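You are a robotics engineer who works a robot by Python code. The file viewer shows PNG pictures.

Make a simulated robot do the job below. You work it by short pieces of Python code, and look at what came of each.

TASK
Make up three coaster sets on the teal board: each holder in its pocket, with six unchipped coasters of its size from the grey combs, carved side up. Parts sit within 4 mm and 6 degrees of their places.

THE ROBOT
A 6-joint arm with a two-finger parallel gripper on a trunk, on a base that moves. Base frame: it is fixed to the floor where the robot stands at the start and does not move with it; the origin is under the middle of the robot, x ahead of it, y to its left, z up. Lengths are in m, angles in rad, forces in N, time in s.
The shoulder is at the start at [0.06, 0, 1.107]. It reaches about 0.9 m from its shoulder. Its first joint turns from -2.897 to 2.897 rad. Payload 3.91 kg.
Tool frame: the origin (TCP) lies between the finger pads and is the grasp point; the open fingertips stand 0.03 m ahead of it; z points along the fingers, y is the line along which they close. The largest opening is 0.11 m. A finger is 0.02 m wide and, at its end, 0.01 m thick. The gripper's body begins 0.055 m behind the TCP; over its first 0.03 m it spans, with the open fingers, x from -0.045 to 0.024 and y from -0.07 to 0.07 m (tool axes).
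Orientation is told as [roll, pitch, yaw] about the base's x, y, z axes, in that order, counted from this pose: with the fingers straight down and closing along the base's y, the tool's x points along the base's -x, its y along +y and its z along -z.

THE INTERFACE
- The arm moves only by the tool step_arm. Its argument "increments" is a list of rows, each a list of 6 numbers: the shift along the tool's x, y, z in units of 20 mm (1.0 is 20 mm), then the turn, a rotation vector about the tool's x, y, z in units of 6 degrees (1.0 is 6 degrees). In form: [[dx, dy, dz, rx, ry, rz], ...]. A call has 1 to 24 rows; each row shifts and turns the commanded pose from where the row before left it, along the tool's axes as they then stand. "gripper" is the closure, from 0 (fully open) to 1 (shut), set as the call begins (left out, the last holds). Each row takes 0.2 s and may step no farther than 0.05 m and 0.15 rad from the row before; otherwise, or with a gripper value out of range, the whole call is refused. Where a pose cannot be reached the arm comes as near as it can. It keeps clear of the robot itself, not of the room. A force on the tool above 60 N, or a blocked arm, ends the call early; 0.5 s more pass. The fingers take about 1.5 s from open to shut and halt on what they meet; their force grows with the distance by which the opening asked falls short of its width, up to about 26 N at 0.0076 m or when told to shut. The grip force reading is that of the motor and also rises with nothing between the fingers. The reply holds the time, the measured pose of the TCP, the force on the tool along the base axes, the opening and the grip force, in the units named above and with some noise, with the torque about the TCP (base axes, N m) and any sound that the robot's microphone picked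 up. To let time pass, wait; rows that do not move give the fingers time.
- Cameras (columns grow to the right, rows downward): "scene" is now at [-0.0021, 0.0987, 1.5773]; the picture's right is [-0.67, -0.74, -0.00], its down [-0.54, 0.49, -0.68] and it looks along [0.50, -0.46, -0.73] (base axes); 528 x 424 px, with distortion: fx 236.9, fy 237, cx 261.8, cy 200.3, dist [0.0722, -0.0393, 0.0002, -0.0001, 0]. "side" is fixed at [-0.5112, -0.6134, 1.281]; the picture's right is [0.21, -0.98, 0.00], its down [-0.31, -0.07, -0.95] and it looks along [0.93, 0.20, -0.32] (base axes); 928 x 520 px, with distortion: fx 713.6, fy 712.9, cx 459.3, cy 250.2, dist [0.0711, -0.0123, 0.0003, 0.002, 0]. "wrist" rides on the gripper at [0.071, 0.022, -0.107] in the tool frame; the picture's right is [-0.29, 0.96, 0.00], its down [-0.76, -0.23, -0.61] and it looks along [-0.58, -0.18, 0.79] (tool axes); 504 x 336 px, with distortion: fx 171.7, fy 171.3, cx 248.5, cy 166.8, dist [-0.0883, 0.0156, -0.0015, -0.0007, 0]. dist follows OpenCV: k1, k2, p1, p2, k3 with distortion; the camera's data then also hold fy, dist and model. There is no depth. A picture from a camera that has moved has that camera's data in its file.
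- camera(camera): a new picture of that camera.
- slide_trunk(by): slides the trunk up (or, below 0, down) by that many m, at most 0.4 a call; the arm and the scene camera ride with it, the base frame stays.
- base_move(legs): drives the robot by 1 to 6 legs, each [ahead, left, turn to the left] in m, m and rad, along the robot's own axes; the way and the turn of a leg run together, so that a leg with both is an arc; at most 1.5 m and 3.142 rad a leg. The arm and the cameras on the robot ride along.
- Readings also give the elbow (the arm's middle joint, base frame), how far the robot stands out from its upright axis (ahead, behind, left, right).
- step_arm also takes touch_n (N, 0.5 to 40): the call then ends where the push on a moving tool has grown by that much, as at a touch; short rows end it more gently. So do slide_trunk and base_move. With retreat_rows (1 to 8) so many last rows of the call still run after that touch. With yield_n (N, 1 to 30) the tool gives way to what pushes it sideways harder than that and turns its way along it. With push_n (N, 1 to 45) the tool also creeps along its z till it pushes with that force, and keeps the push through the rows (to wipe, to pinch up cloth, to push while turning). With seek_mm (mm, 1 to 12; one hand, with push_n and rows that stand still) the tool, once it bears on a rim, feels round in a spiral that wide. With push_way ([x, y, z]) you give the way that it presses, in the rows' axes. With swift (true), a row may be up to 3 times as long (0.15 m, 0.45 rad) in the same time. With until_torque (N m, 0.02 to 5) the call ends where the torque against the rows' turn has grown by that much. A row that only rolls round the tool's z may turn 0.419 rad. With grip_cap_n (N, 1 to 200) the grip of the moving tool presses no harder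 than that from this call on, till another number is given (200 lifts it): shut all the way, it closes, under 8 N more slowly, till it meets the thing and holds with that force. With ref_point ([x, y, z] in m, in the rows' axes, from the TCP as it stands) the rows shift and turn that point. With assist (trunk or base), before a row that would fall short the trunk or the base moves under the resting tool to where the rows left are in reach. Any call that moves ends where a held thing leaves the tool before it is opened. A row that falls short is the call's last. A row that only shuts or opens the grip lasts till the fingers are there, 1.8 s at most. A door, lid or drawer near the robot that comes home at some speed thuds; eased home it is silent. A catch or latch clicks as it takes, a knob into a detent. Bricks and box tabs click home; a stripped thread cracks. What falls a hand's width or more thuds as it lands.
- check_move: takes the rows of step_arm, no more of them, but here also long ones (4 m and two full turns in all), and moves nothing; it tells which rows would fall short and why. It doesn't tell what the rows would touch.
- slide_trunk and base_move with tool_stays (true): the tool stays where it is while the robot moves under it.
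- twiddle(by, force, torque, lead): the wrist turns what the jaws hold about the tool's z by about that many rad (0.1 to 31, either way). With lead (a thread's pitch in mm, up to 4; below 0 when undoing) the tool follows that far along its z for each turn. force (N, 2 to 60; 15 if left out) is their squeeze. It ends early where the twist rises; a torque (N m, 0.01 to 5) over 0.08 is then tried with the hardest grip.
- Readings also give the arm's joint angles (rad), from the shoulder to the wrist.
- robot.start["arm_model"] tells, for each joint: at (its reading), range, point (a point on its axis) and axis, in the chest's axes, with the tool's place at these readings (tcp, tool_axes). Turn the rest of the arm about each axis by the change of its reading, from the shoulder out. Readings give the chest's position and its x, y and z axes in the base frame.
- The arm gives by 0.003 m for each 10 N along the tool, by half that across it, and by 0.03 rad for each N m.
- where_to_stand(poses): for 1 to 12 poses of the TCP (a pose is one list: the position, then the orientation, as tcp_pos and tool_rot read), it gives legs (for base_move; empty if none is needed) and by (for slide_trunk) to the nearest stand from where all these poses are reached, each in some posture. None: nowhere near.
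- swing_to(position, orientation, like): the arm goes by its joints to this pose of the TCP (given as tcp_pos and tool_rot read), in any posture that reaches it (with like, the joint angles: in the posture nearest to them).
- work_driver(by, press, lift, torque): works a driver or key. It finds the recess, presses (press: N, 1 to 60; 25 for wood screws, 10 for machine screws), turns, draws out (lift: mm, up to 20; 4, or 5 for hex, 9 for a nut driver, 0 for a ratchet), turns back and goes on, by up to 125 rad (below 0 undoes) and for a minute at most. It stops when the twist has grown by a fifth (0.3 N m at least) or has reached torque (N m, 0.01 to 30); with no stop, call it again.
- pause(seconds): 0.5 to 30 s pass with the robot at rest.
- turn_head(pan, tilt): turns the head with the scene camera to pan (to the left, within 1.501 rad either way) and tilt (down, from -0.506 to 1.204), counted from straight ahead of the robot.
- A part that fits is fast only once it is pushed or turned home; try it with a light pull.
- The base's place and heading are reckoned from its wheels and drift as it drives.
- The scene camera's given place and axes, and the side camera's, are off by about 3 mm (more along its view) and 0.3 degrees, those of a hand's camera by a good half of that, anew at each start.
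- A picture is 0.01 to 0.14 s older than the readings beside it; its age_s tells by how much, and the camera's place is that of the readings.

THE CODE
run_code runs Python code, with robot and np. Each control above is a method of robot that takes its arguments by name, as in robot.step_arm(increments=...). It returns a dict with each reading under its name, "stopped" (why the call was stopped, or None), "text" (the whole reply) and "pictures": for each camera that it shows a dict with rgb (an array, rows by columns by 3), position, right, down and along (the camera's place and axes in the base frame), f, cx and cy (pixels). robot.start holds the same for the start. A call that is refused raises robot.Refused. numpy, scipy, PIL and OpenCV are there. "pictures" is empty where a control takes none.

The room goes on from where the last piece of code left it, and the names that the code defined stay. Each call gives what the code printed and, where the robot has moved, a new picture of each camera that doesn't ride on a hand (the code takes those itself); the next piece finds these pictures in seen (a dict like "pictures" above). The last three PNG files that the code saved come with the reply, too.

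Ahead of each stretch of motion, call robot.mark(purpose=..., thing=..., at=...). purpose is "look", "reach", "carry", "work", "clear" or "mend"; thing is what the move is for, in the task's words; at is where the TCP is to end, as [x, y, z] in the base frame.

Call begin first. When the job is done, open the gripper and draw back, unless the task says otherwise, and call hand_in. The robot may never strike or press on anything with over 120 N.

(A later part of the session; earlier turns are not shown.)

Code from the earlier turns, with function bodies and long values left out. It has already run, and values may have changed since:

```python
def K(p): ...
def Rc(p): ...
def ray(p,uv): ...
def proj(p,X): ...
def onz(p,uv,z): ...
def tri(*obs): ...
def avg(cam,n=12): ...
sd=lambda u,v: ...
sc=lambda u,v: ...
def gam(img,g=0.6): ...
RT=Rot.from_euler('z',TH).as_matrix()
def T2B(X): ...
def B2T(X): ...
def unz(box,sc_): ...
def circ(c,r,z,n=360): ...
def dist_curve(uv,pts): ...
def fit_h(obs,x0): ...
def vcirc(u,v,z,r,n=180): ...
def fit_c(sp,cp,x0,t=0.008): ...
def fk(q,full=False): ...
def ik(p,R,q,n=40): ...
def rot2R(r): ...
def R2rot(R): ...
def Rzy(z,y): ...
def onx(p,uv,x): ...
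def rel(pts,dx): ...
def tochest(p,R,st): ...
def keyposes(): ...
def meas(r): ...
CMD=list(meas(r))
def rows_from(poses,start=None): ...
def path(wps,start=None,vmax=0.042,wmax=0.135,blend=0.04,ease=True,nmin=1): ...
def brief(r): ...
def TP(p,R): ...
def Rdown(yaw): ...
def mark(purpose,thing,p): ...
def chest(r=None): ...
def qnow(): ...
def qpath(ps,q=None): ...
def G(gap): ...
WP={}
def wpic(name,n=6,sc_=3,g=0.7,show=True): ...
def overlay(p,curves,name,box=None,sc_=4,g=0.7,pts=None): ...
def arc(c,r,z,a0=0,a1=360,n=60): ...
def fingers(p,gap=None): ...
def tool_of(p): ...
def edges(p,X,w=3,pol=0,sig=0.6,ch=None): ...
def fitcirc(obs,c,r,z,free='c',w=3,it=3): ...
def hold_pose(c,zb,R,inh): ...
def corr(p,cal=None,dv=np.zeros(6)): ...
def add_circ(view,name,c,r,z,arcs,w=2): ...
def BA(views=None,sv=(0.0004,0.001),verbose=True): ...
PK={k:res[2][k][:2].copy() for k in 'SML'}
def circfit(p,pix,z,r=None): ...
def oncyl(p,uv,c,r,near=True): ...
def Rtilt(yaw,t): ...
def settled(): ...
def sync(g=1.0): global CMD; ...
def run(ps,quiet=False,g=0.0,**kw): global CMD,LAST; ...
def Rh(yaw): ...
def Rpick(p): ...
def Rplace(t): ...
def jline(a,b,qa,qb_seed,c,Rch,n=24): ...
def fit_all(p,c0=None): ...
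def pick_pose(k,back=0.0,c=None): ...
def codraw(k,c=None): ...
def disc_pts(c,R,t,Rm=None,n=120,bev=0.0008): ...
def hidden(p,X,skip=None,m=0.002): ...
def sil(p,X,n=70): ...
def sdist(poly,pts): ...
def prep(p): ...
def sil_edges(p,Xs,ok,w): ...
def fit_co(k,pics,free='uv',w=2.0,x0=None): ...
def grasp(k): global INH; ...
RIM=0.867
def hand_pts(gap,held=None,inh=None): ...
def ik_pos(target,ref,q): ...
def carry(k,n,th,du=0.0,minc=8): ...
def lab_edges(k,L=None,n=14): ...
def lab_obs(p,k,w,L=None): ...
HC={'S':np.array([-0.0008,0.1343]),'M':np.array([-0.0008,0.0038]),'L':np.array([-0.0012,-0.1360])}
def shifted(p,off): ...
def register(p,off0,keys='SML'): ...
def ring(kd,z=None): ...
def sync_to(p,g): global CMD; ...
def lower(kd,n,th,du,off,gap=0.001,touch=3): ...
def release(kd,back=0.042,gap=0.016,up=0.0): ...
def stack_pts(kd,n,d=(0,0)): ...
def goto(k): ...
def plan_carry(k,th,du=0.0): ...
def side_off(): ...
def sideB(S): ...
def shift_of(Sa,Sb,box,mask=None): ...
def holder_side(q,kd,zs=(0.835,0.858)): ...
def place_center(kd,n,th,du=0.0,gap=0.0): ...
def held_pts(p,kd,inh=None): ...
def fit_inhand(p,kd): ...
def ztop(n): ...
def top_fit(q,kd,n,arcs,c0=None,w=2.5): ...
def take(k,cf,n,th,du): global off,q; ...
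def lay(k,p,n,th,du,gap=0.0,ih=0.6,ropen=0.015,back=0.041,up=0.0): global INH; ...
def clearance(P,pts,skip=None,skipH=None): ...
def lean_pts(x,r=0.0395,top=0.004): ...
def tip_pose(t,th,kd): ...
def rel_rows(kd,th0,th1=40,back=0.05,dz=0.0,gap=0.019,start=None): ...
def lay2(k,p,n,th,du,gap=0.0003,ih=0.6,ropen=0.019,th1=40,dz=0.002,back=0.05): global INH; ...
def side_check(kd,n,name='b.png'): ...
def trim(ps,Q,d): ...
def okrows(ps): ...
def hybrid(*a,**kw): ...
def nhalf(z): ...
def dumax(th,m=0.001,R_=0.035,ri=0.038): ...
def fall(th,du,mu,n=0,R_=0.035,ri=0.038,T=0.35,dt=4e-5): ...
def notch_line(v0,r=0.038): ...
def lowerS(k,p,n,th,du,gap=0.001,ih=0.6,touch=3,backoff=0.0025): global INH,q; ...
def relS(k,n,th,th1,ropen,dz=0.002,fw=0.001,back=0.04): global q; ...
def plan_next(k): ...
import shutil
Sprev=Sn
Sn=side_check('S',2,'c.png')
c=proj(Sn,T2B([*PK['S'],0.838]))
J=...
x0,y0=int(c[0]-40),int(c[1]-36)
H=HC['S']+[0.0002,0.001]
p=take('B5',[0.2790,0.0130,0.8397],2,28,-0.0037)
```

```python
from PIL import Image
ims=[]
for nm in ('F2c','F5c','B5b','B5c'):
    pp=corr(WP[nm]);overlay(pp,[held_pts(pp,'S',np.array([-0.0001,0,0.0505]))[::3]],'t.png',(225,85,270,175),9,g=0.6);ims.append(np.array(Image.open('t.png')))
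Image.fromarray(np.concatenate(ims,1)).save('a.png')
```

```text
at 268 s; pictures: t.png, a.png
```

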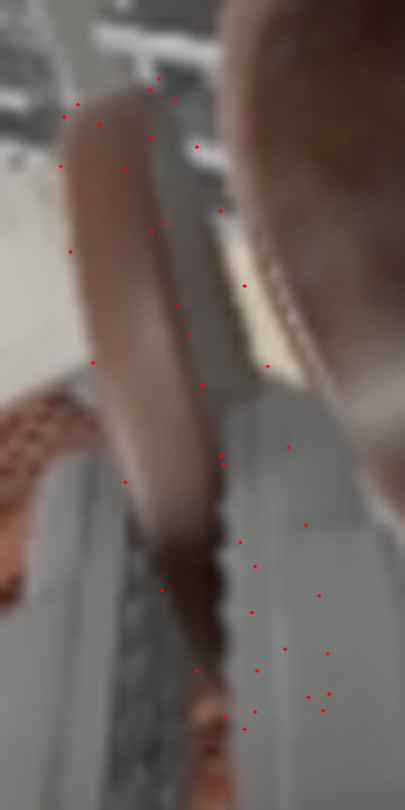

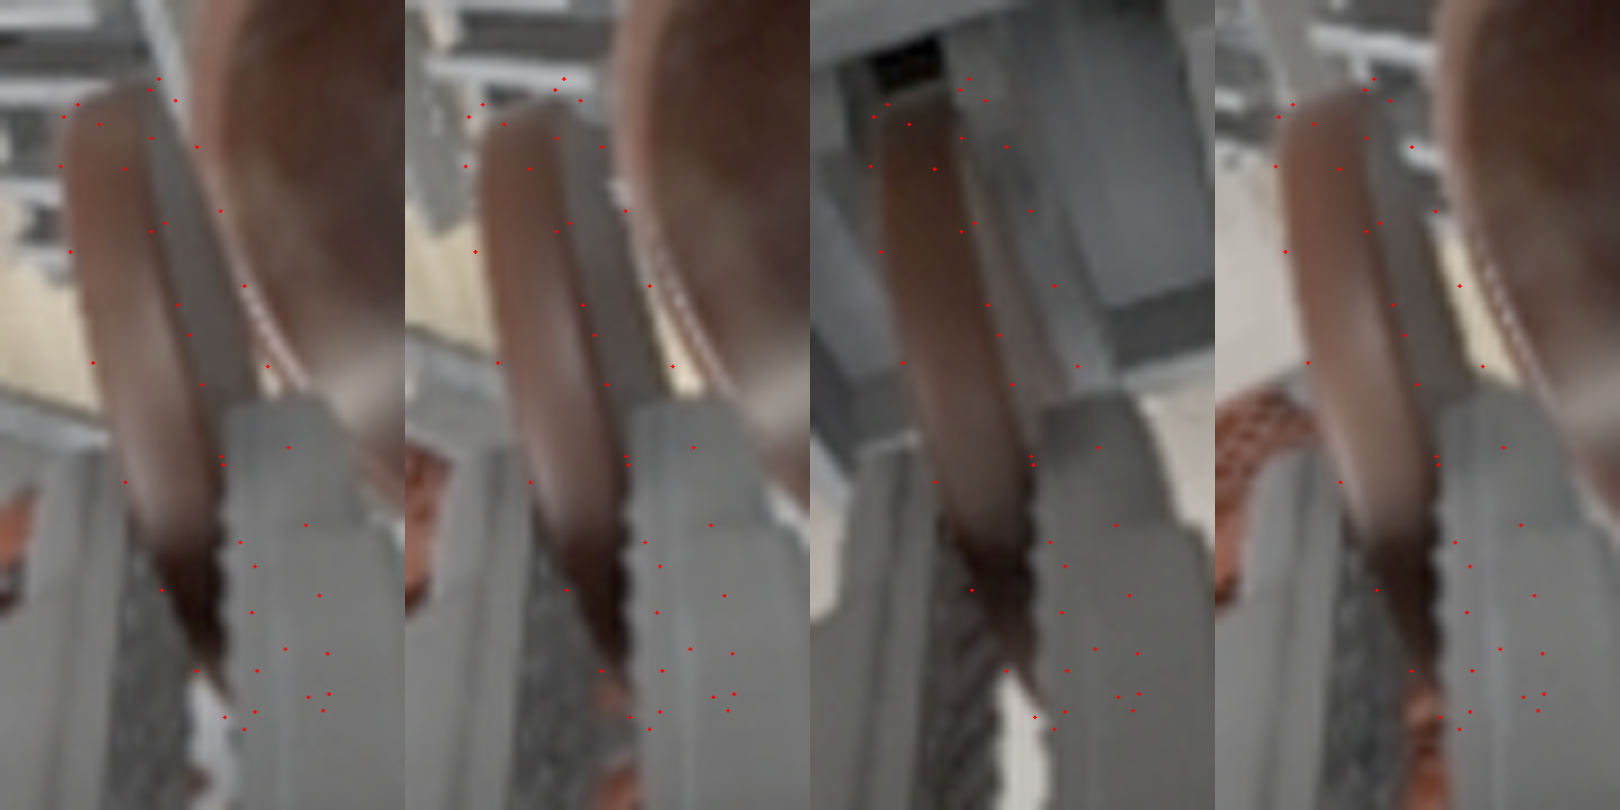

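```python
INH=np.array([-0.0004,0,0.0507])
r,e=lowerS('B5',p,2,28,-0.0037,ih=0.0)
assert not r['stopped'] and e[2]<3.5
shutil.copy('c.png','b.png')
relS('B5',2,28,45,0.016,fw=0.0005)
```

```text
t 270.8 T [-0.042   0.1378  0.8751] err [ 1.5 -0.8 -1.1] [-0.2  -0.3  -0.16] F [0.9, -0.1, -0.5] gap 0.008 26.3 q [-0.17  0.78  2.28  0.06 -1.01 -1.58]
at release, vs wanted mm [ 0.6  0.4 -0.7] off [-0.8  3.7  0.9] ([('S', 0, 7), ('S', 1, 11), ('S', 2, 6)], 0.17) INH [-0.0004  0.      0.0507]
finger at wall [-0.0382  0.1251  0.8547] [-0.0382  0.1451  0.8547] notch [0.1226 0.1474]
t 271.3 T [-0.042   0.139   0.8769] err [1.5 0.4 0.7] [-0.15 -0.27 -0.03] F [0.7, 0.2, -0.8] gap 0.0159 0.3 q [-0.17  0.78  2.27  0.05 -1.   -1.58]
  >> ['mean force: [0.06, 0.22, -0.14]']
t 273.1 T [-0.0642  0.1374  0.9075] err [ 2.5 -1.2 -1.3] [ 0.02 -0.11 -0.14] F [0.5, 0.5, -0.2] gap 0.0159 0.1 q [-0.17  0.45  2.26  0.09 -0.35 -1.62]
at 273 s; pictures: scene, side, b.png, c.png
```

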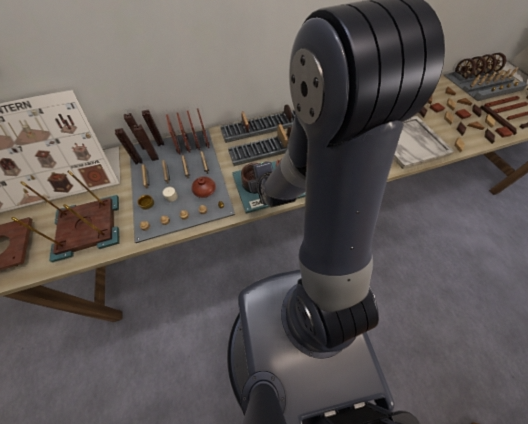

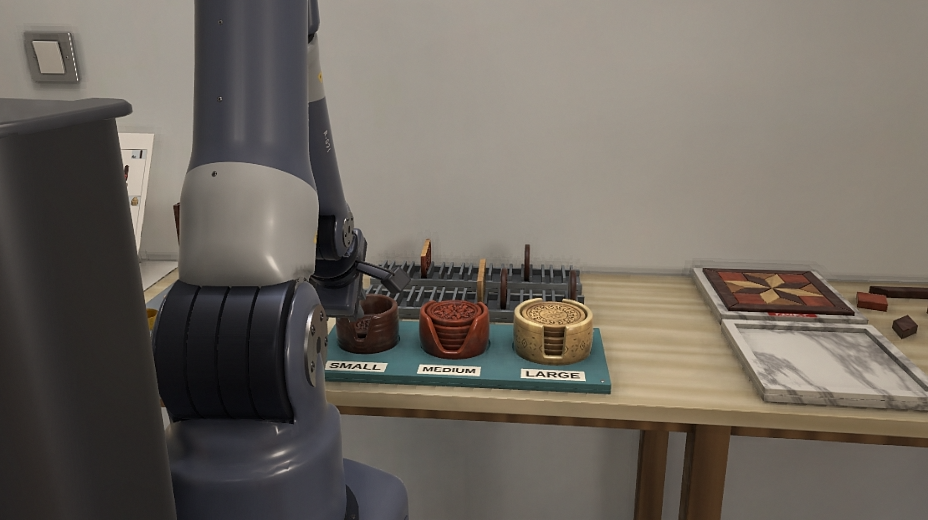

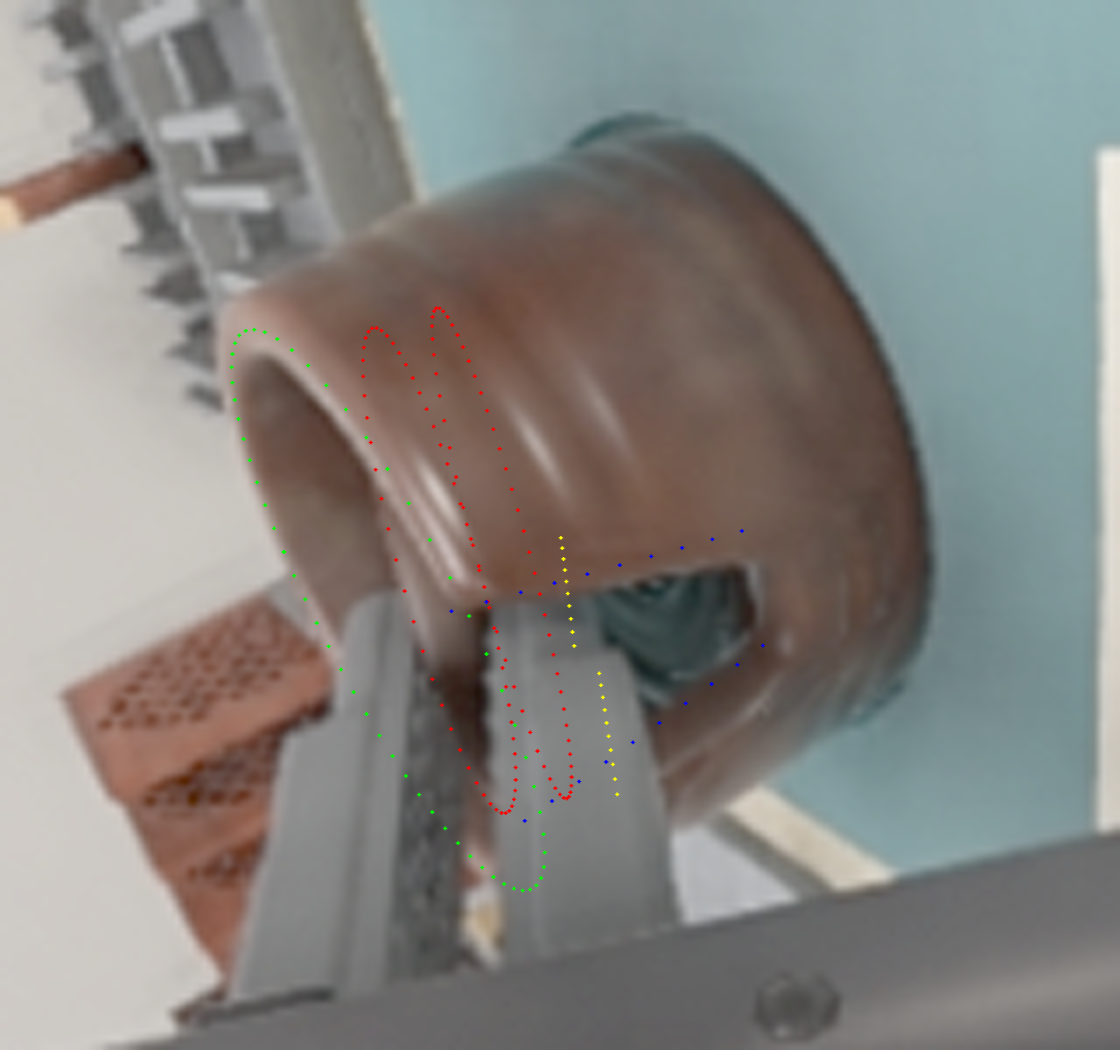

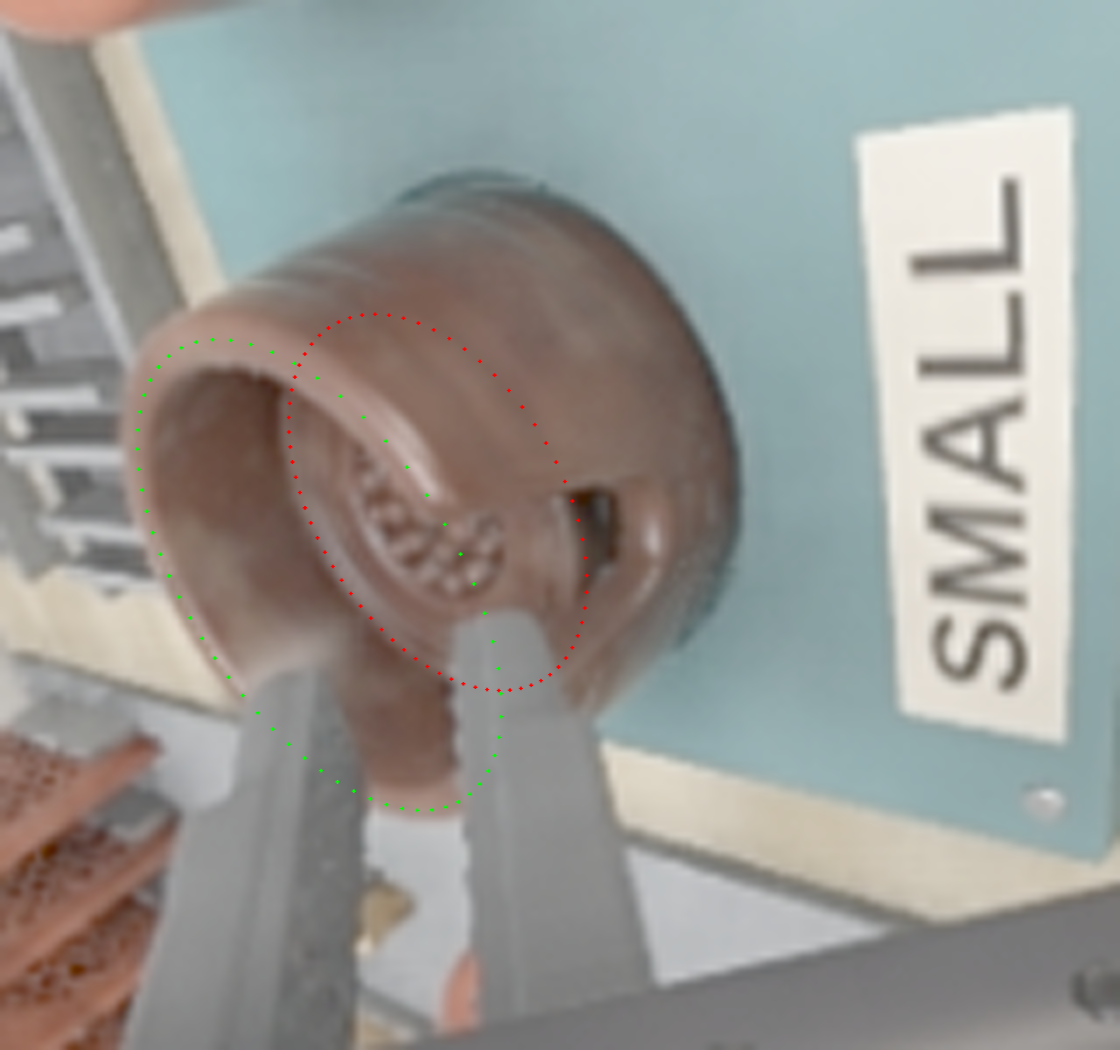

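```python
p,cf=goto('F7');Sprev=Sn;Sn=side_check('S',3,'c.png')
```

```text
window 7 trim 0.003
14 rows, clearance ('hS', 21) ('F6', 12) planned q [ 0.25  0.82  1.27  0.24  0.67 -0.53]
t 277.0 T [ 0.1144 -0.0618  0.9213] err [ 1.9 -0.2  0.3] [ 0.04  0.06 -0.27] F [0.1, 0.3, 0.4] gap 0.024 0.0 q [ 0.25  0.81  1.27  0.24  0.67 -0.52]
F7 fit (array([ 0.1475, -0.059 ,  0.8397,  0.035 ,  0.009 ]), 0.16, 32) shift mm [-1.2  2.6  0. ]
at 277 s; pictures: scene, side, a.png, b.png, c.png
```

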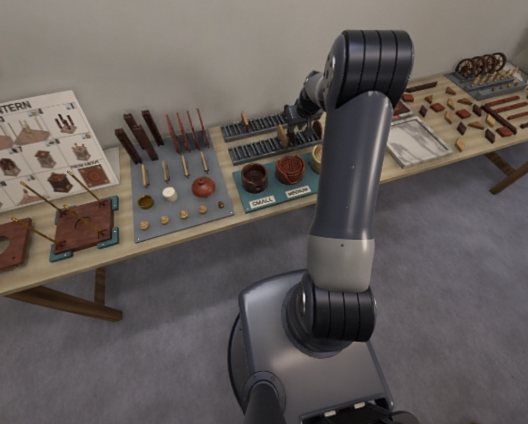

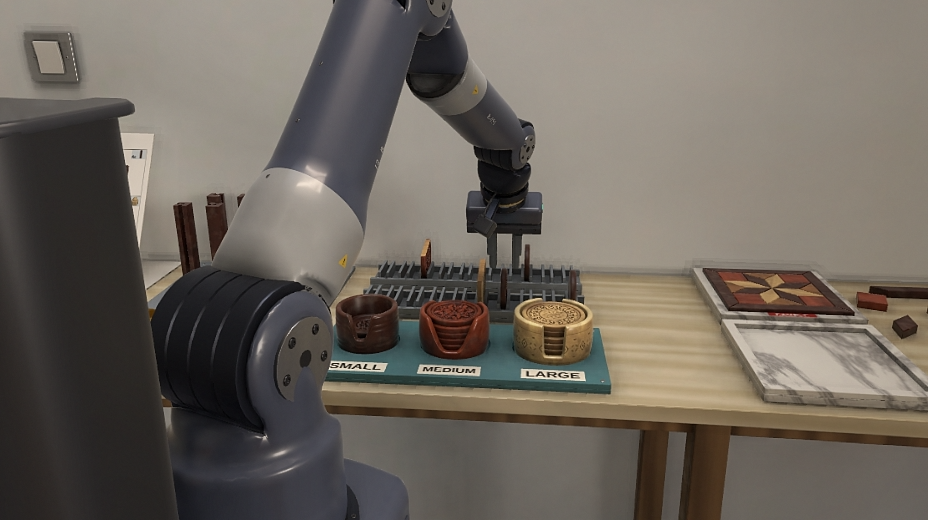

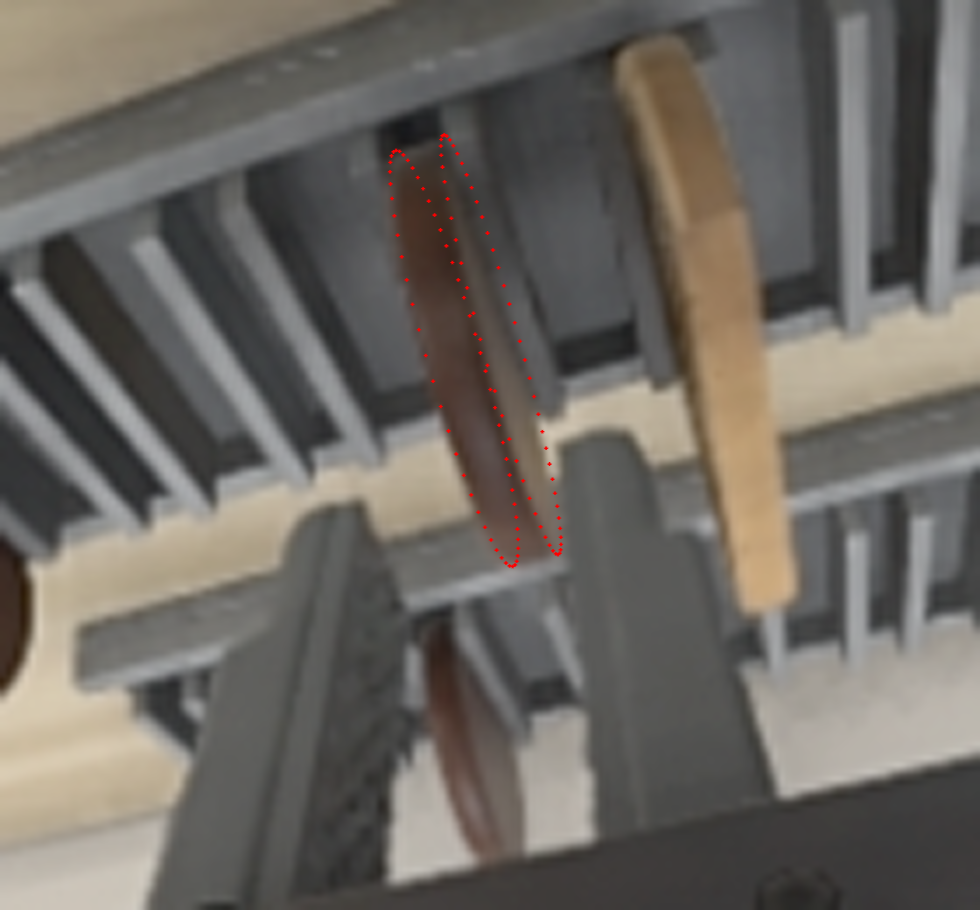

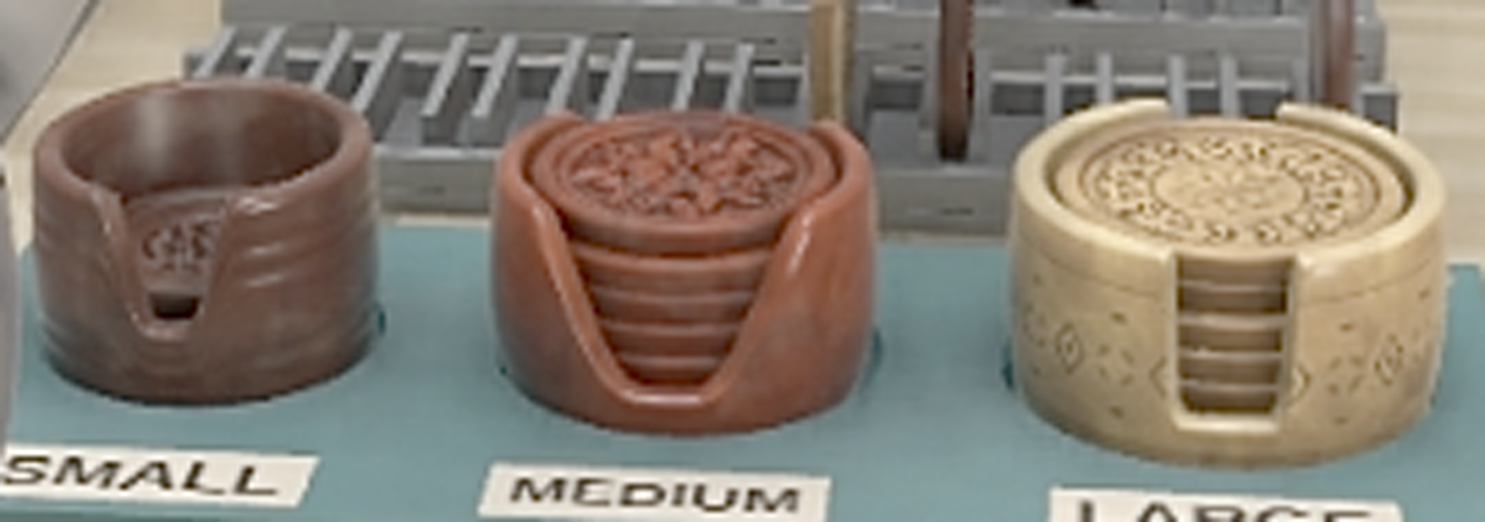

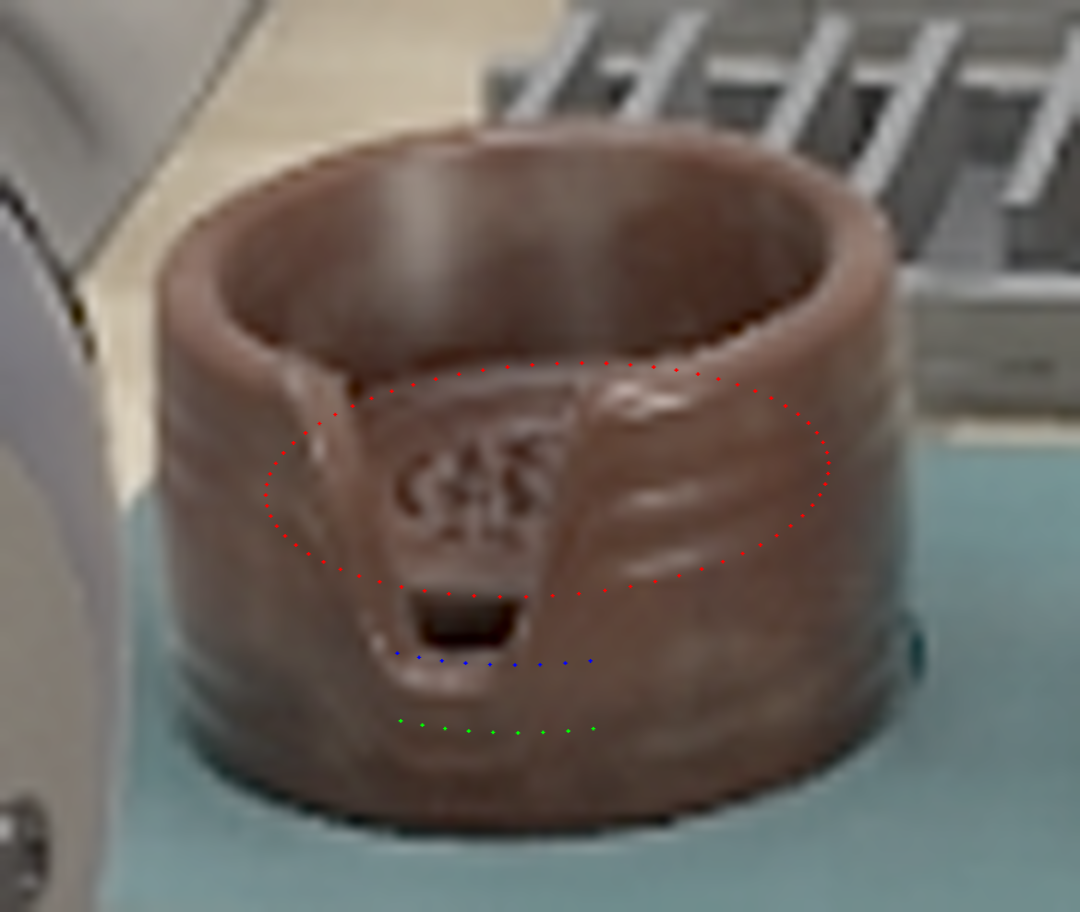

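```python
print('picture reading - CMD',np.round((p['tool'][0]-CMD[0])@RT*1000,1))
def cmp_inhand(k):
    ims=[]
    for nm in ('F2c','F5c',k+'b',k+'c'):
        pp=corr(WP[nm]);overlay(pp,[held_pts(pp,'S',np.array([-0.0001,0,0.0505]))[::3]],'b.png',(225,85,270,175),9,g=0.6);ims.append(np.array(Image.open('b.png')))
    Image.fromarray(np.concatenate(ims,1)).save('b.png')
p=take('F7',[0.1488,-0.0604,0.8397],3,23,-0.0026);cmp_inhand('F7')
```

```text
picture reading - CMD [-0.3  1.8 -0.3]
t 278.2 T [ 0.1289 -0.0614  0.8847] err [ 0.8 -1.  -1.6] [ 0.02  0.18 -0.29] F [0.5, 0.1, -0.1] gap 0.024 0.1 q [ 0.24  0.9   1.23  0.24  0.63 -0.52]
t 279.0 T [ 0.1281 -0.0601  0.8862] err [ 0.   0.3 -0. ] [-0.07  0.23  0.29] F [-0.5, -0.5, -1.4] gap 0.0079 26.0 q [ 0.24  0.9   1.23  0.25  0.63 -0.53]
  >> ['mean force: [-0.14, -0.32, 0.23]']
in hand [-0.0001  0.0004  0.0508]
window 8 trim 0.0015
16 rows, clearance ('F6', 18) ('hS', 10) planned q [-0.17  0.67  2.32  0.05 -1.03 -1.58]
t 283.2 T [-0.0452  0.1386  0.9133] err [ 0.9 -0.1 -1.4] [ 0.1  -0.29 -0.02] F [-0.4, -0.4, -0.5] gap 0.0079 25.5 q [-0.17  0.69  2.32  0.04 -1.04 -1.57]
off [-0.2454  4.0535  1.7335] ([('S', 0, 13), ('S', 1, 13), ('S', 2, 6)], 0.09)
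in-hand change mm [-1.4 -1.   3. ] 44
coaster vs wanted mm [ 0.3 -0.6 35.3]
at 283 s; pictures: scene, side, a.png, b.png
```

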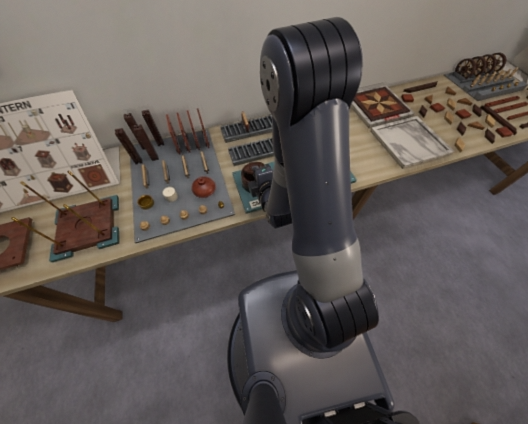

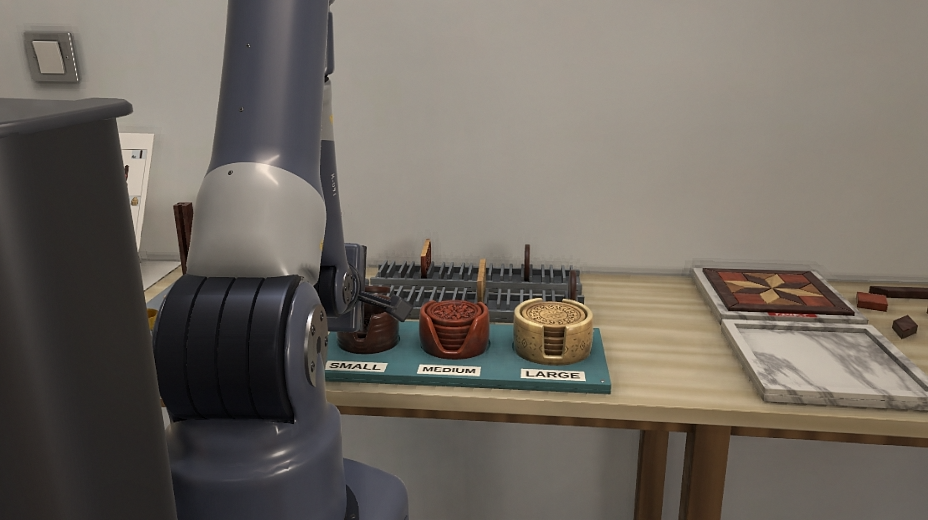

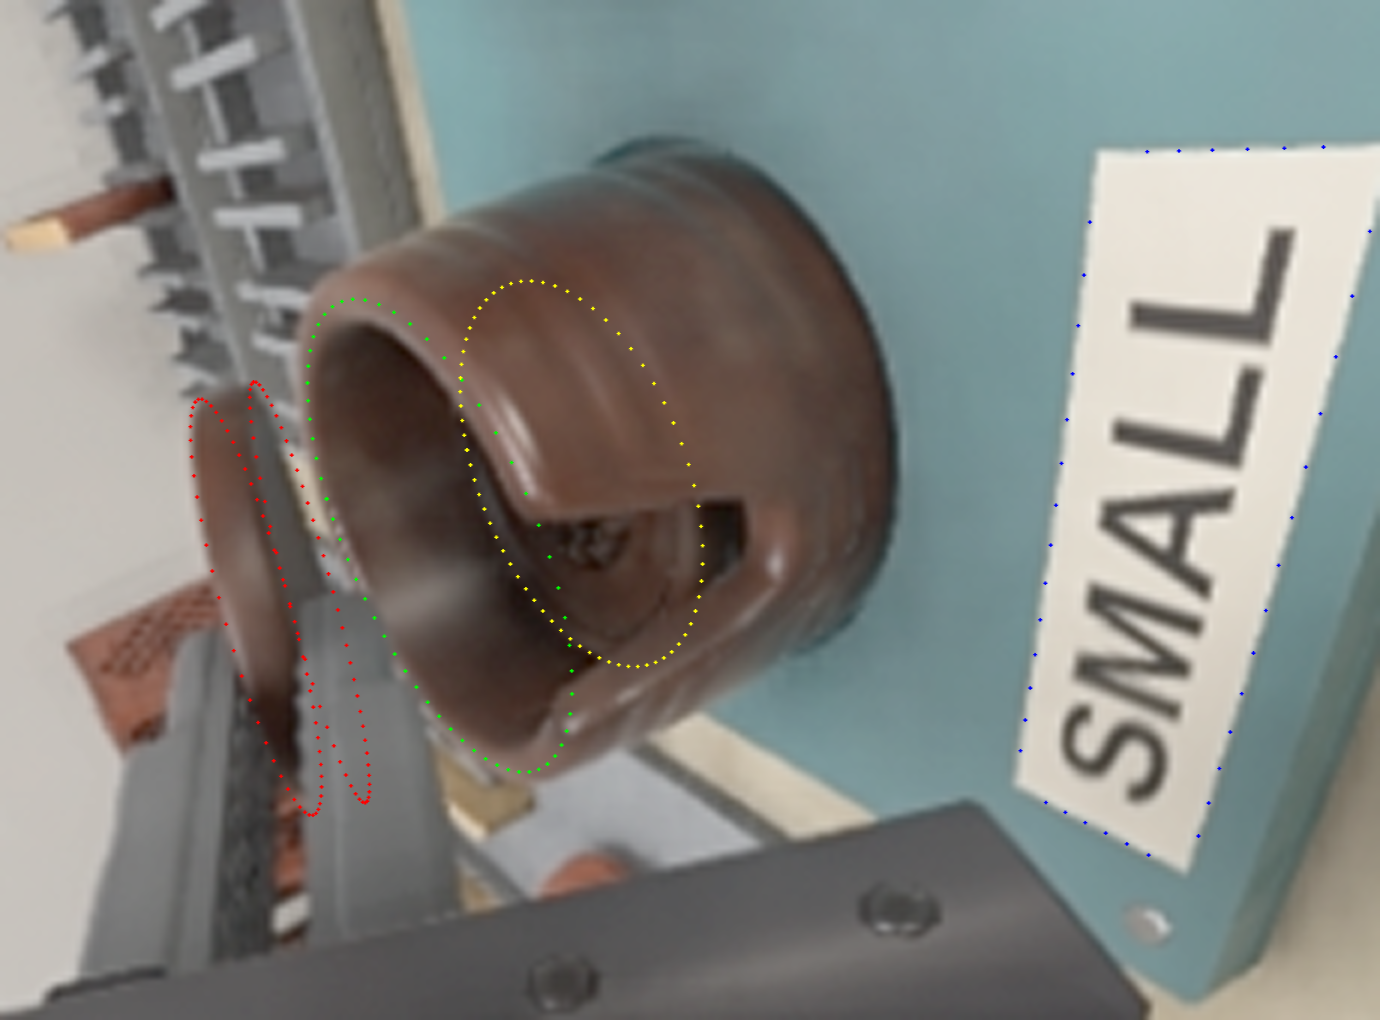

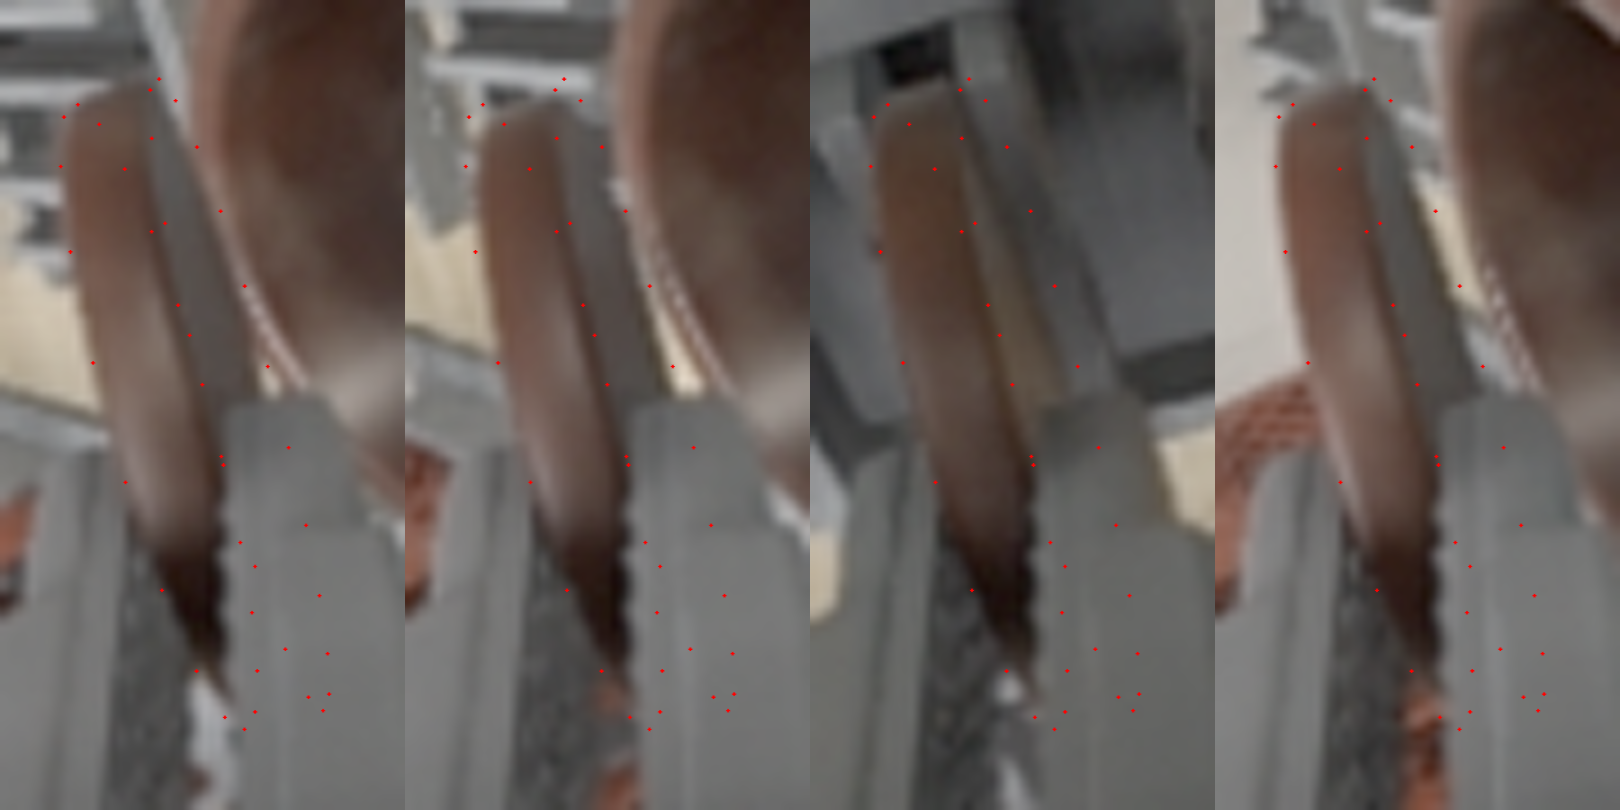

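```python
INH=np.array([-0.0002,0,0.0508])
r,e=lowerS('F7',p,3,23,-0.0026,ih=0.0,gap=0.0015,backoff=0.002)
assert not r['stopped'] and e[2]<3.5
shutil.copy('c.png','b.png')
relS('F7',3,23,42,0.017,fw=0.0,dz=0.0025)
```

```text
t 285.4 T [-0.0457  0.1377  0.8803] err [ 0.2 -1.1  1.2] [ 0.19 -0.28 -0.12] F [-0.1, 0.6, -0.2] gap 0.0079 25.7 q [-0.16  0.84  2.3   0.04 -1.17 -1.57]
at release, vs wanted mm [ 0.6 -1.1  1.2] off [-1.   4.3  2.3] ([('S', 0, 7), ('S', 1, 10), ('S', 2, 6)], 0.21) INH [-0.0002  0.      0.0508]
finger at wall [-0.0365  0.1236  0.8583] [-0.0365  0.1436  0.8583] notch [0.1219 0.1481]
t 286.0 T [-0.0456  0.1381  0.8802] err [ 0.3 -0.7  1.1] [ 0.16 -0.24 -0.12] F [-0.3, -0.1, -0.6] gap 0.0166 0.0 q [-0.17  0.84  2.3   0.04 -1.17 -1.57]
  >> ['mean force: [0.37, -0.2, 0.16]']
t 287.7 T [-0.0684  0.1381  0.9125] err [ 2.  -0.7  1.4] [-0.34 -0.29  0.07] F [-0.3, -0.3, -0.5] gap 0.0166 0.0 q [-0.17  0.45  2.29  0.09 -0.45 -1.62]
at 288 s; pictures: scene, side, b.png, c.png
```

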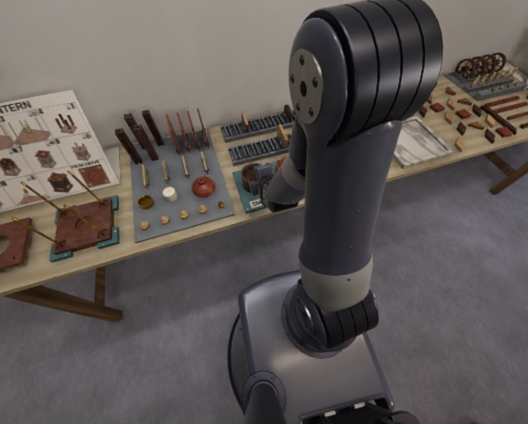

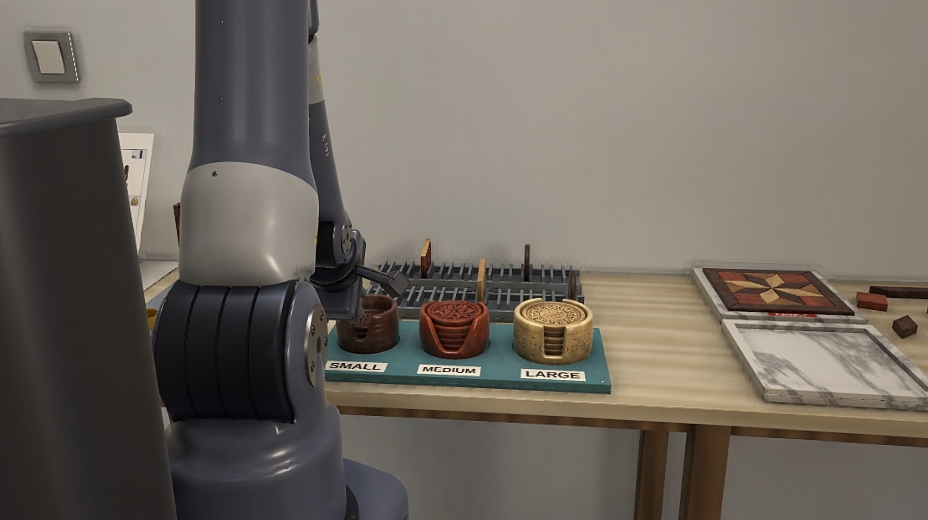

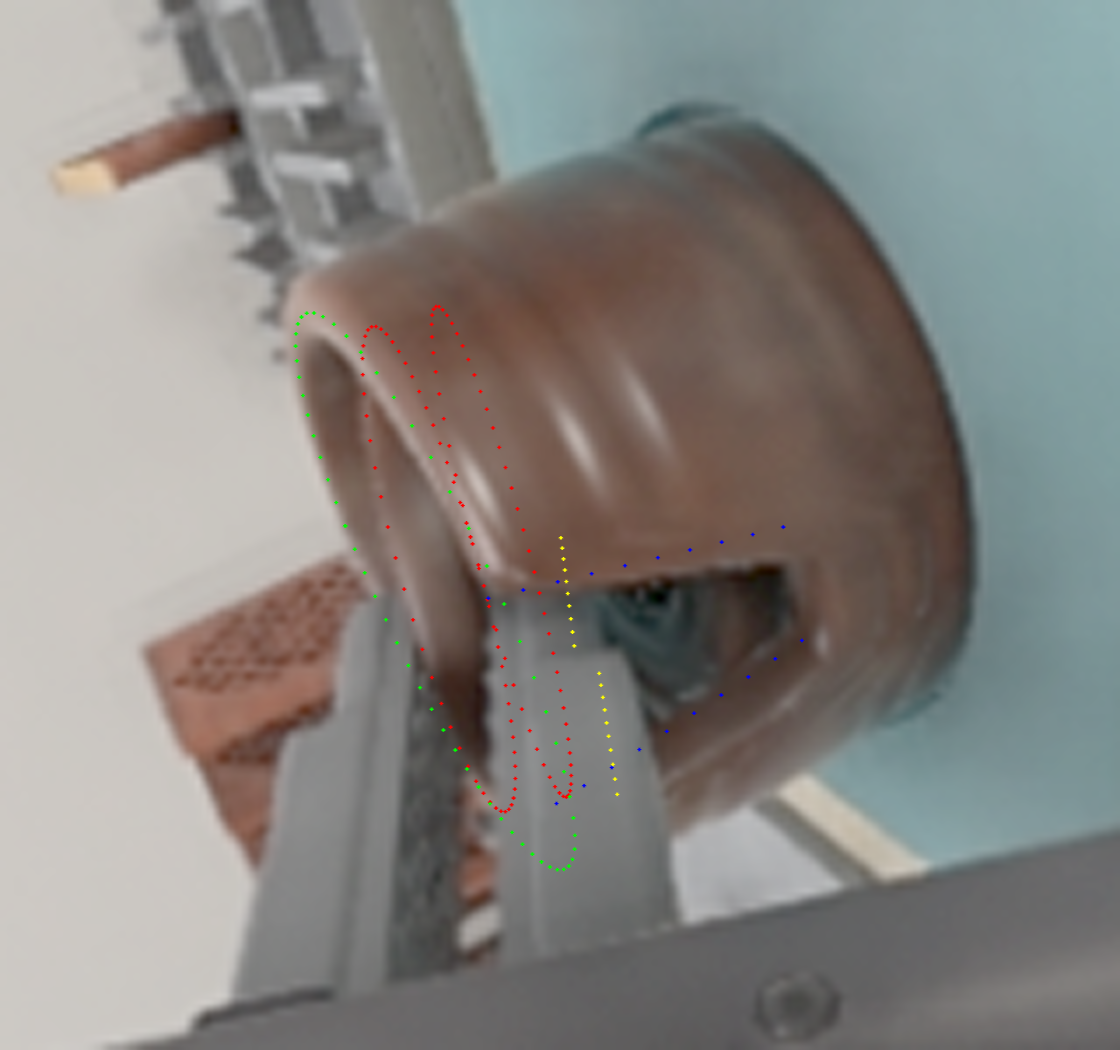

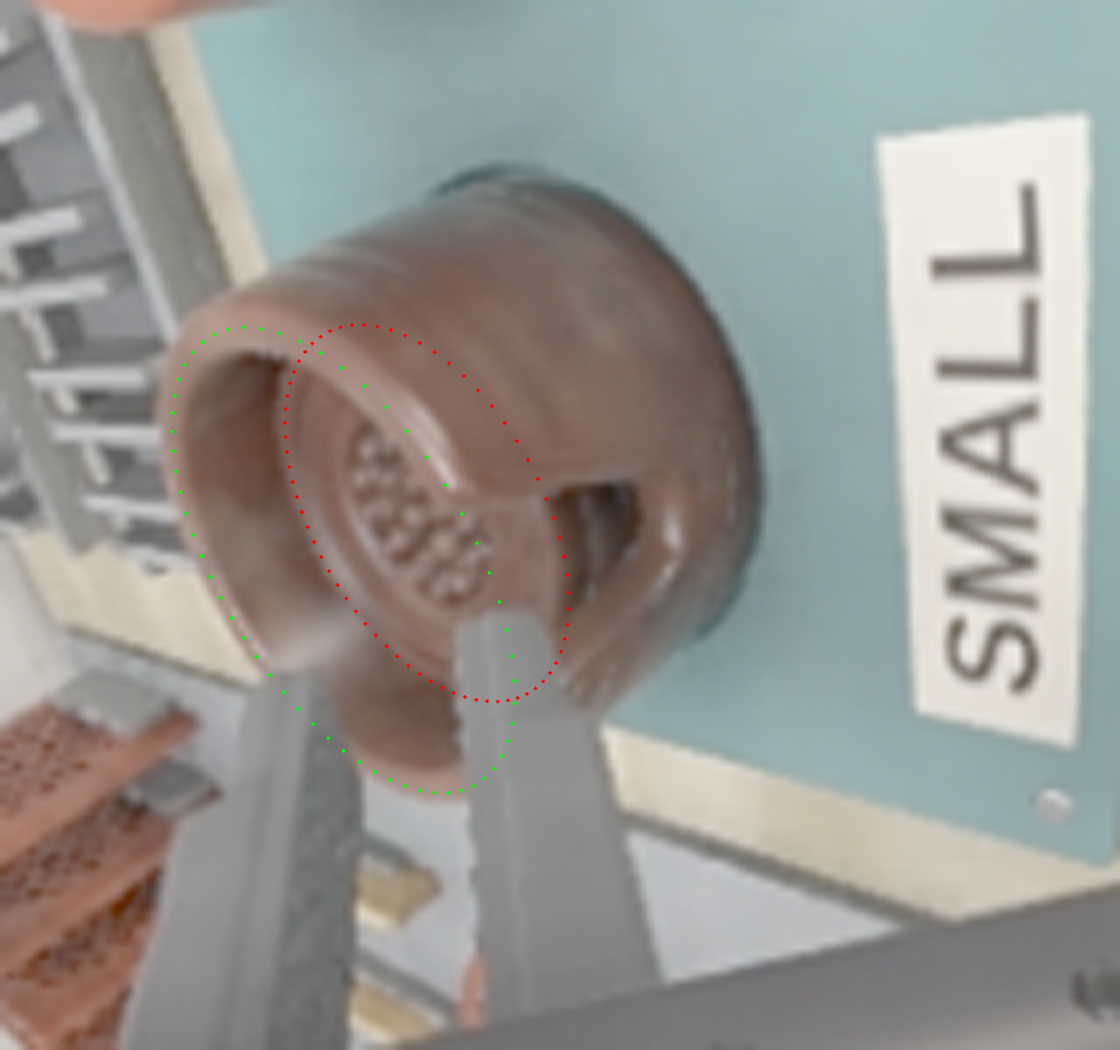

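```python
p,cf=goto('B8');Sprev=Sn;Sn=side_check('S',4,'c.png');print('picture reading - CMD',np.round((p['tool'][0]-CMD[0])@RT*1000,1))
```

```text
window 6 trim -0.0015
14 rows, clearance ('hS', 25) ('F6', 22) planned q [ 0.25  1.11  0.77  0.28  0.76 -0.53]
t 291.5 T [ 0.2317 -0.0999  0.9172] err [ 0.1 -1.   2. ] [-0.2   0.13 -0.05] F [0.4, -1.1, 0.6] gap 0.0239 0.0 q [ 0.25  1.1   0.78  0.28  0.75 -0.53]
B8 fit (array([ 0.2802, -0.0977,  0.8397,  0.035 ,  0.009 ]), 0.12, 31) shift mm [1.5 1.2 0. ]
picture reading - CMD [ 0.8 -0.7  1.3]
at 292 s; pictures: scene, side, a.png, b.png, c.png
```

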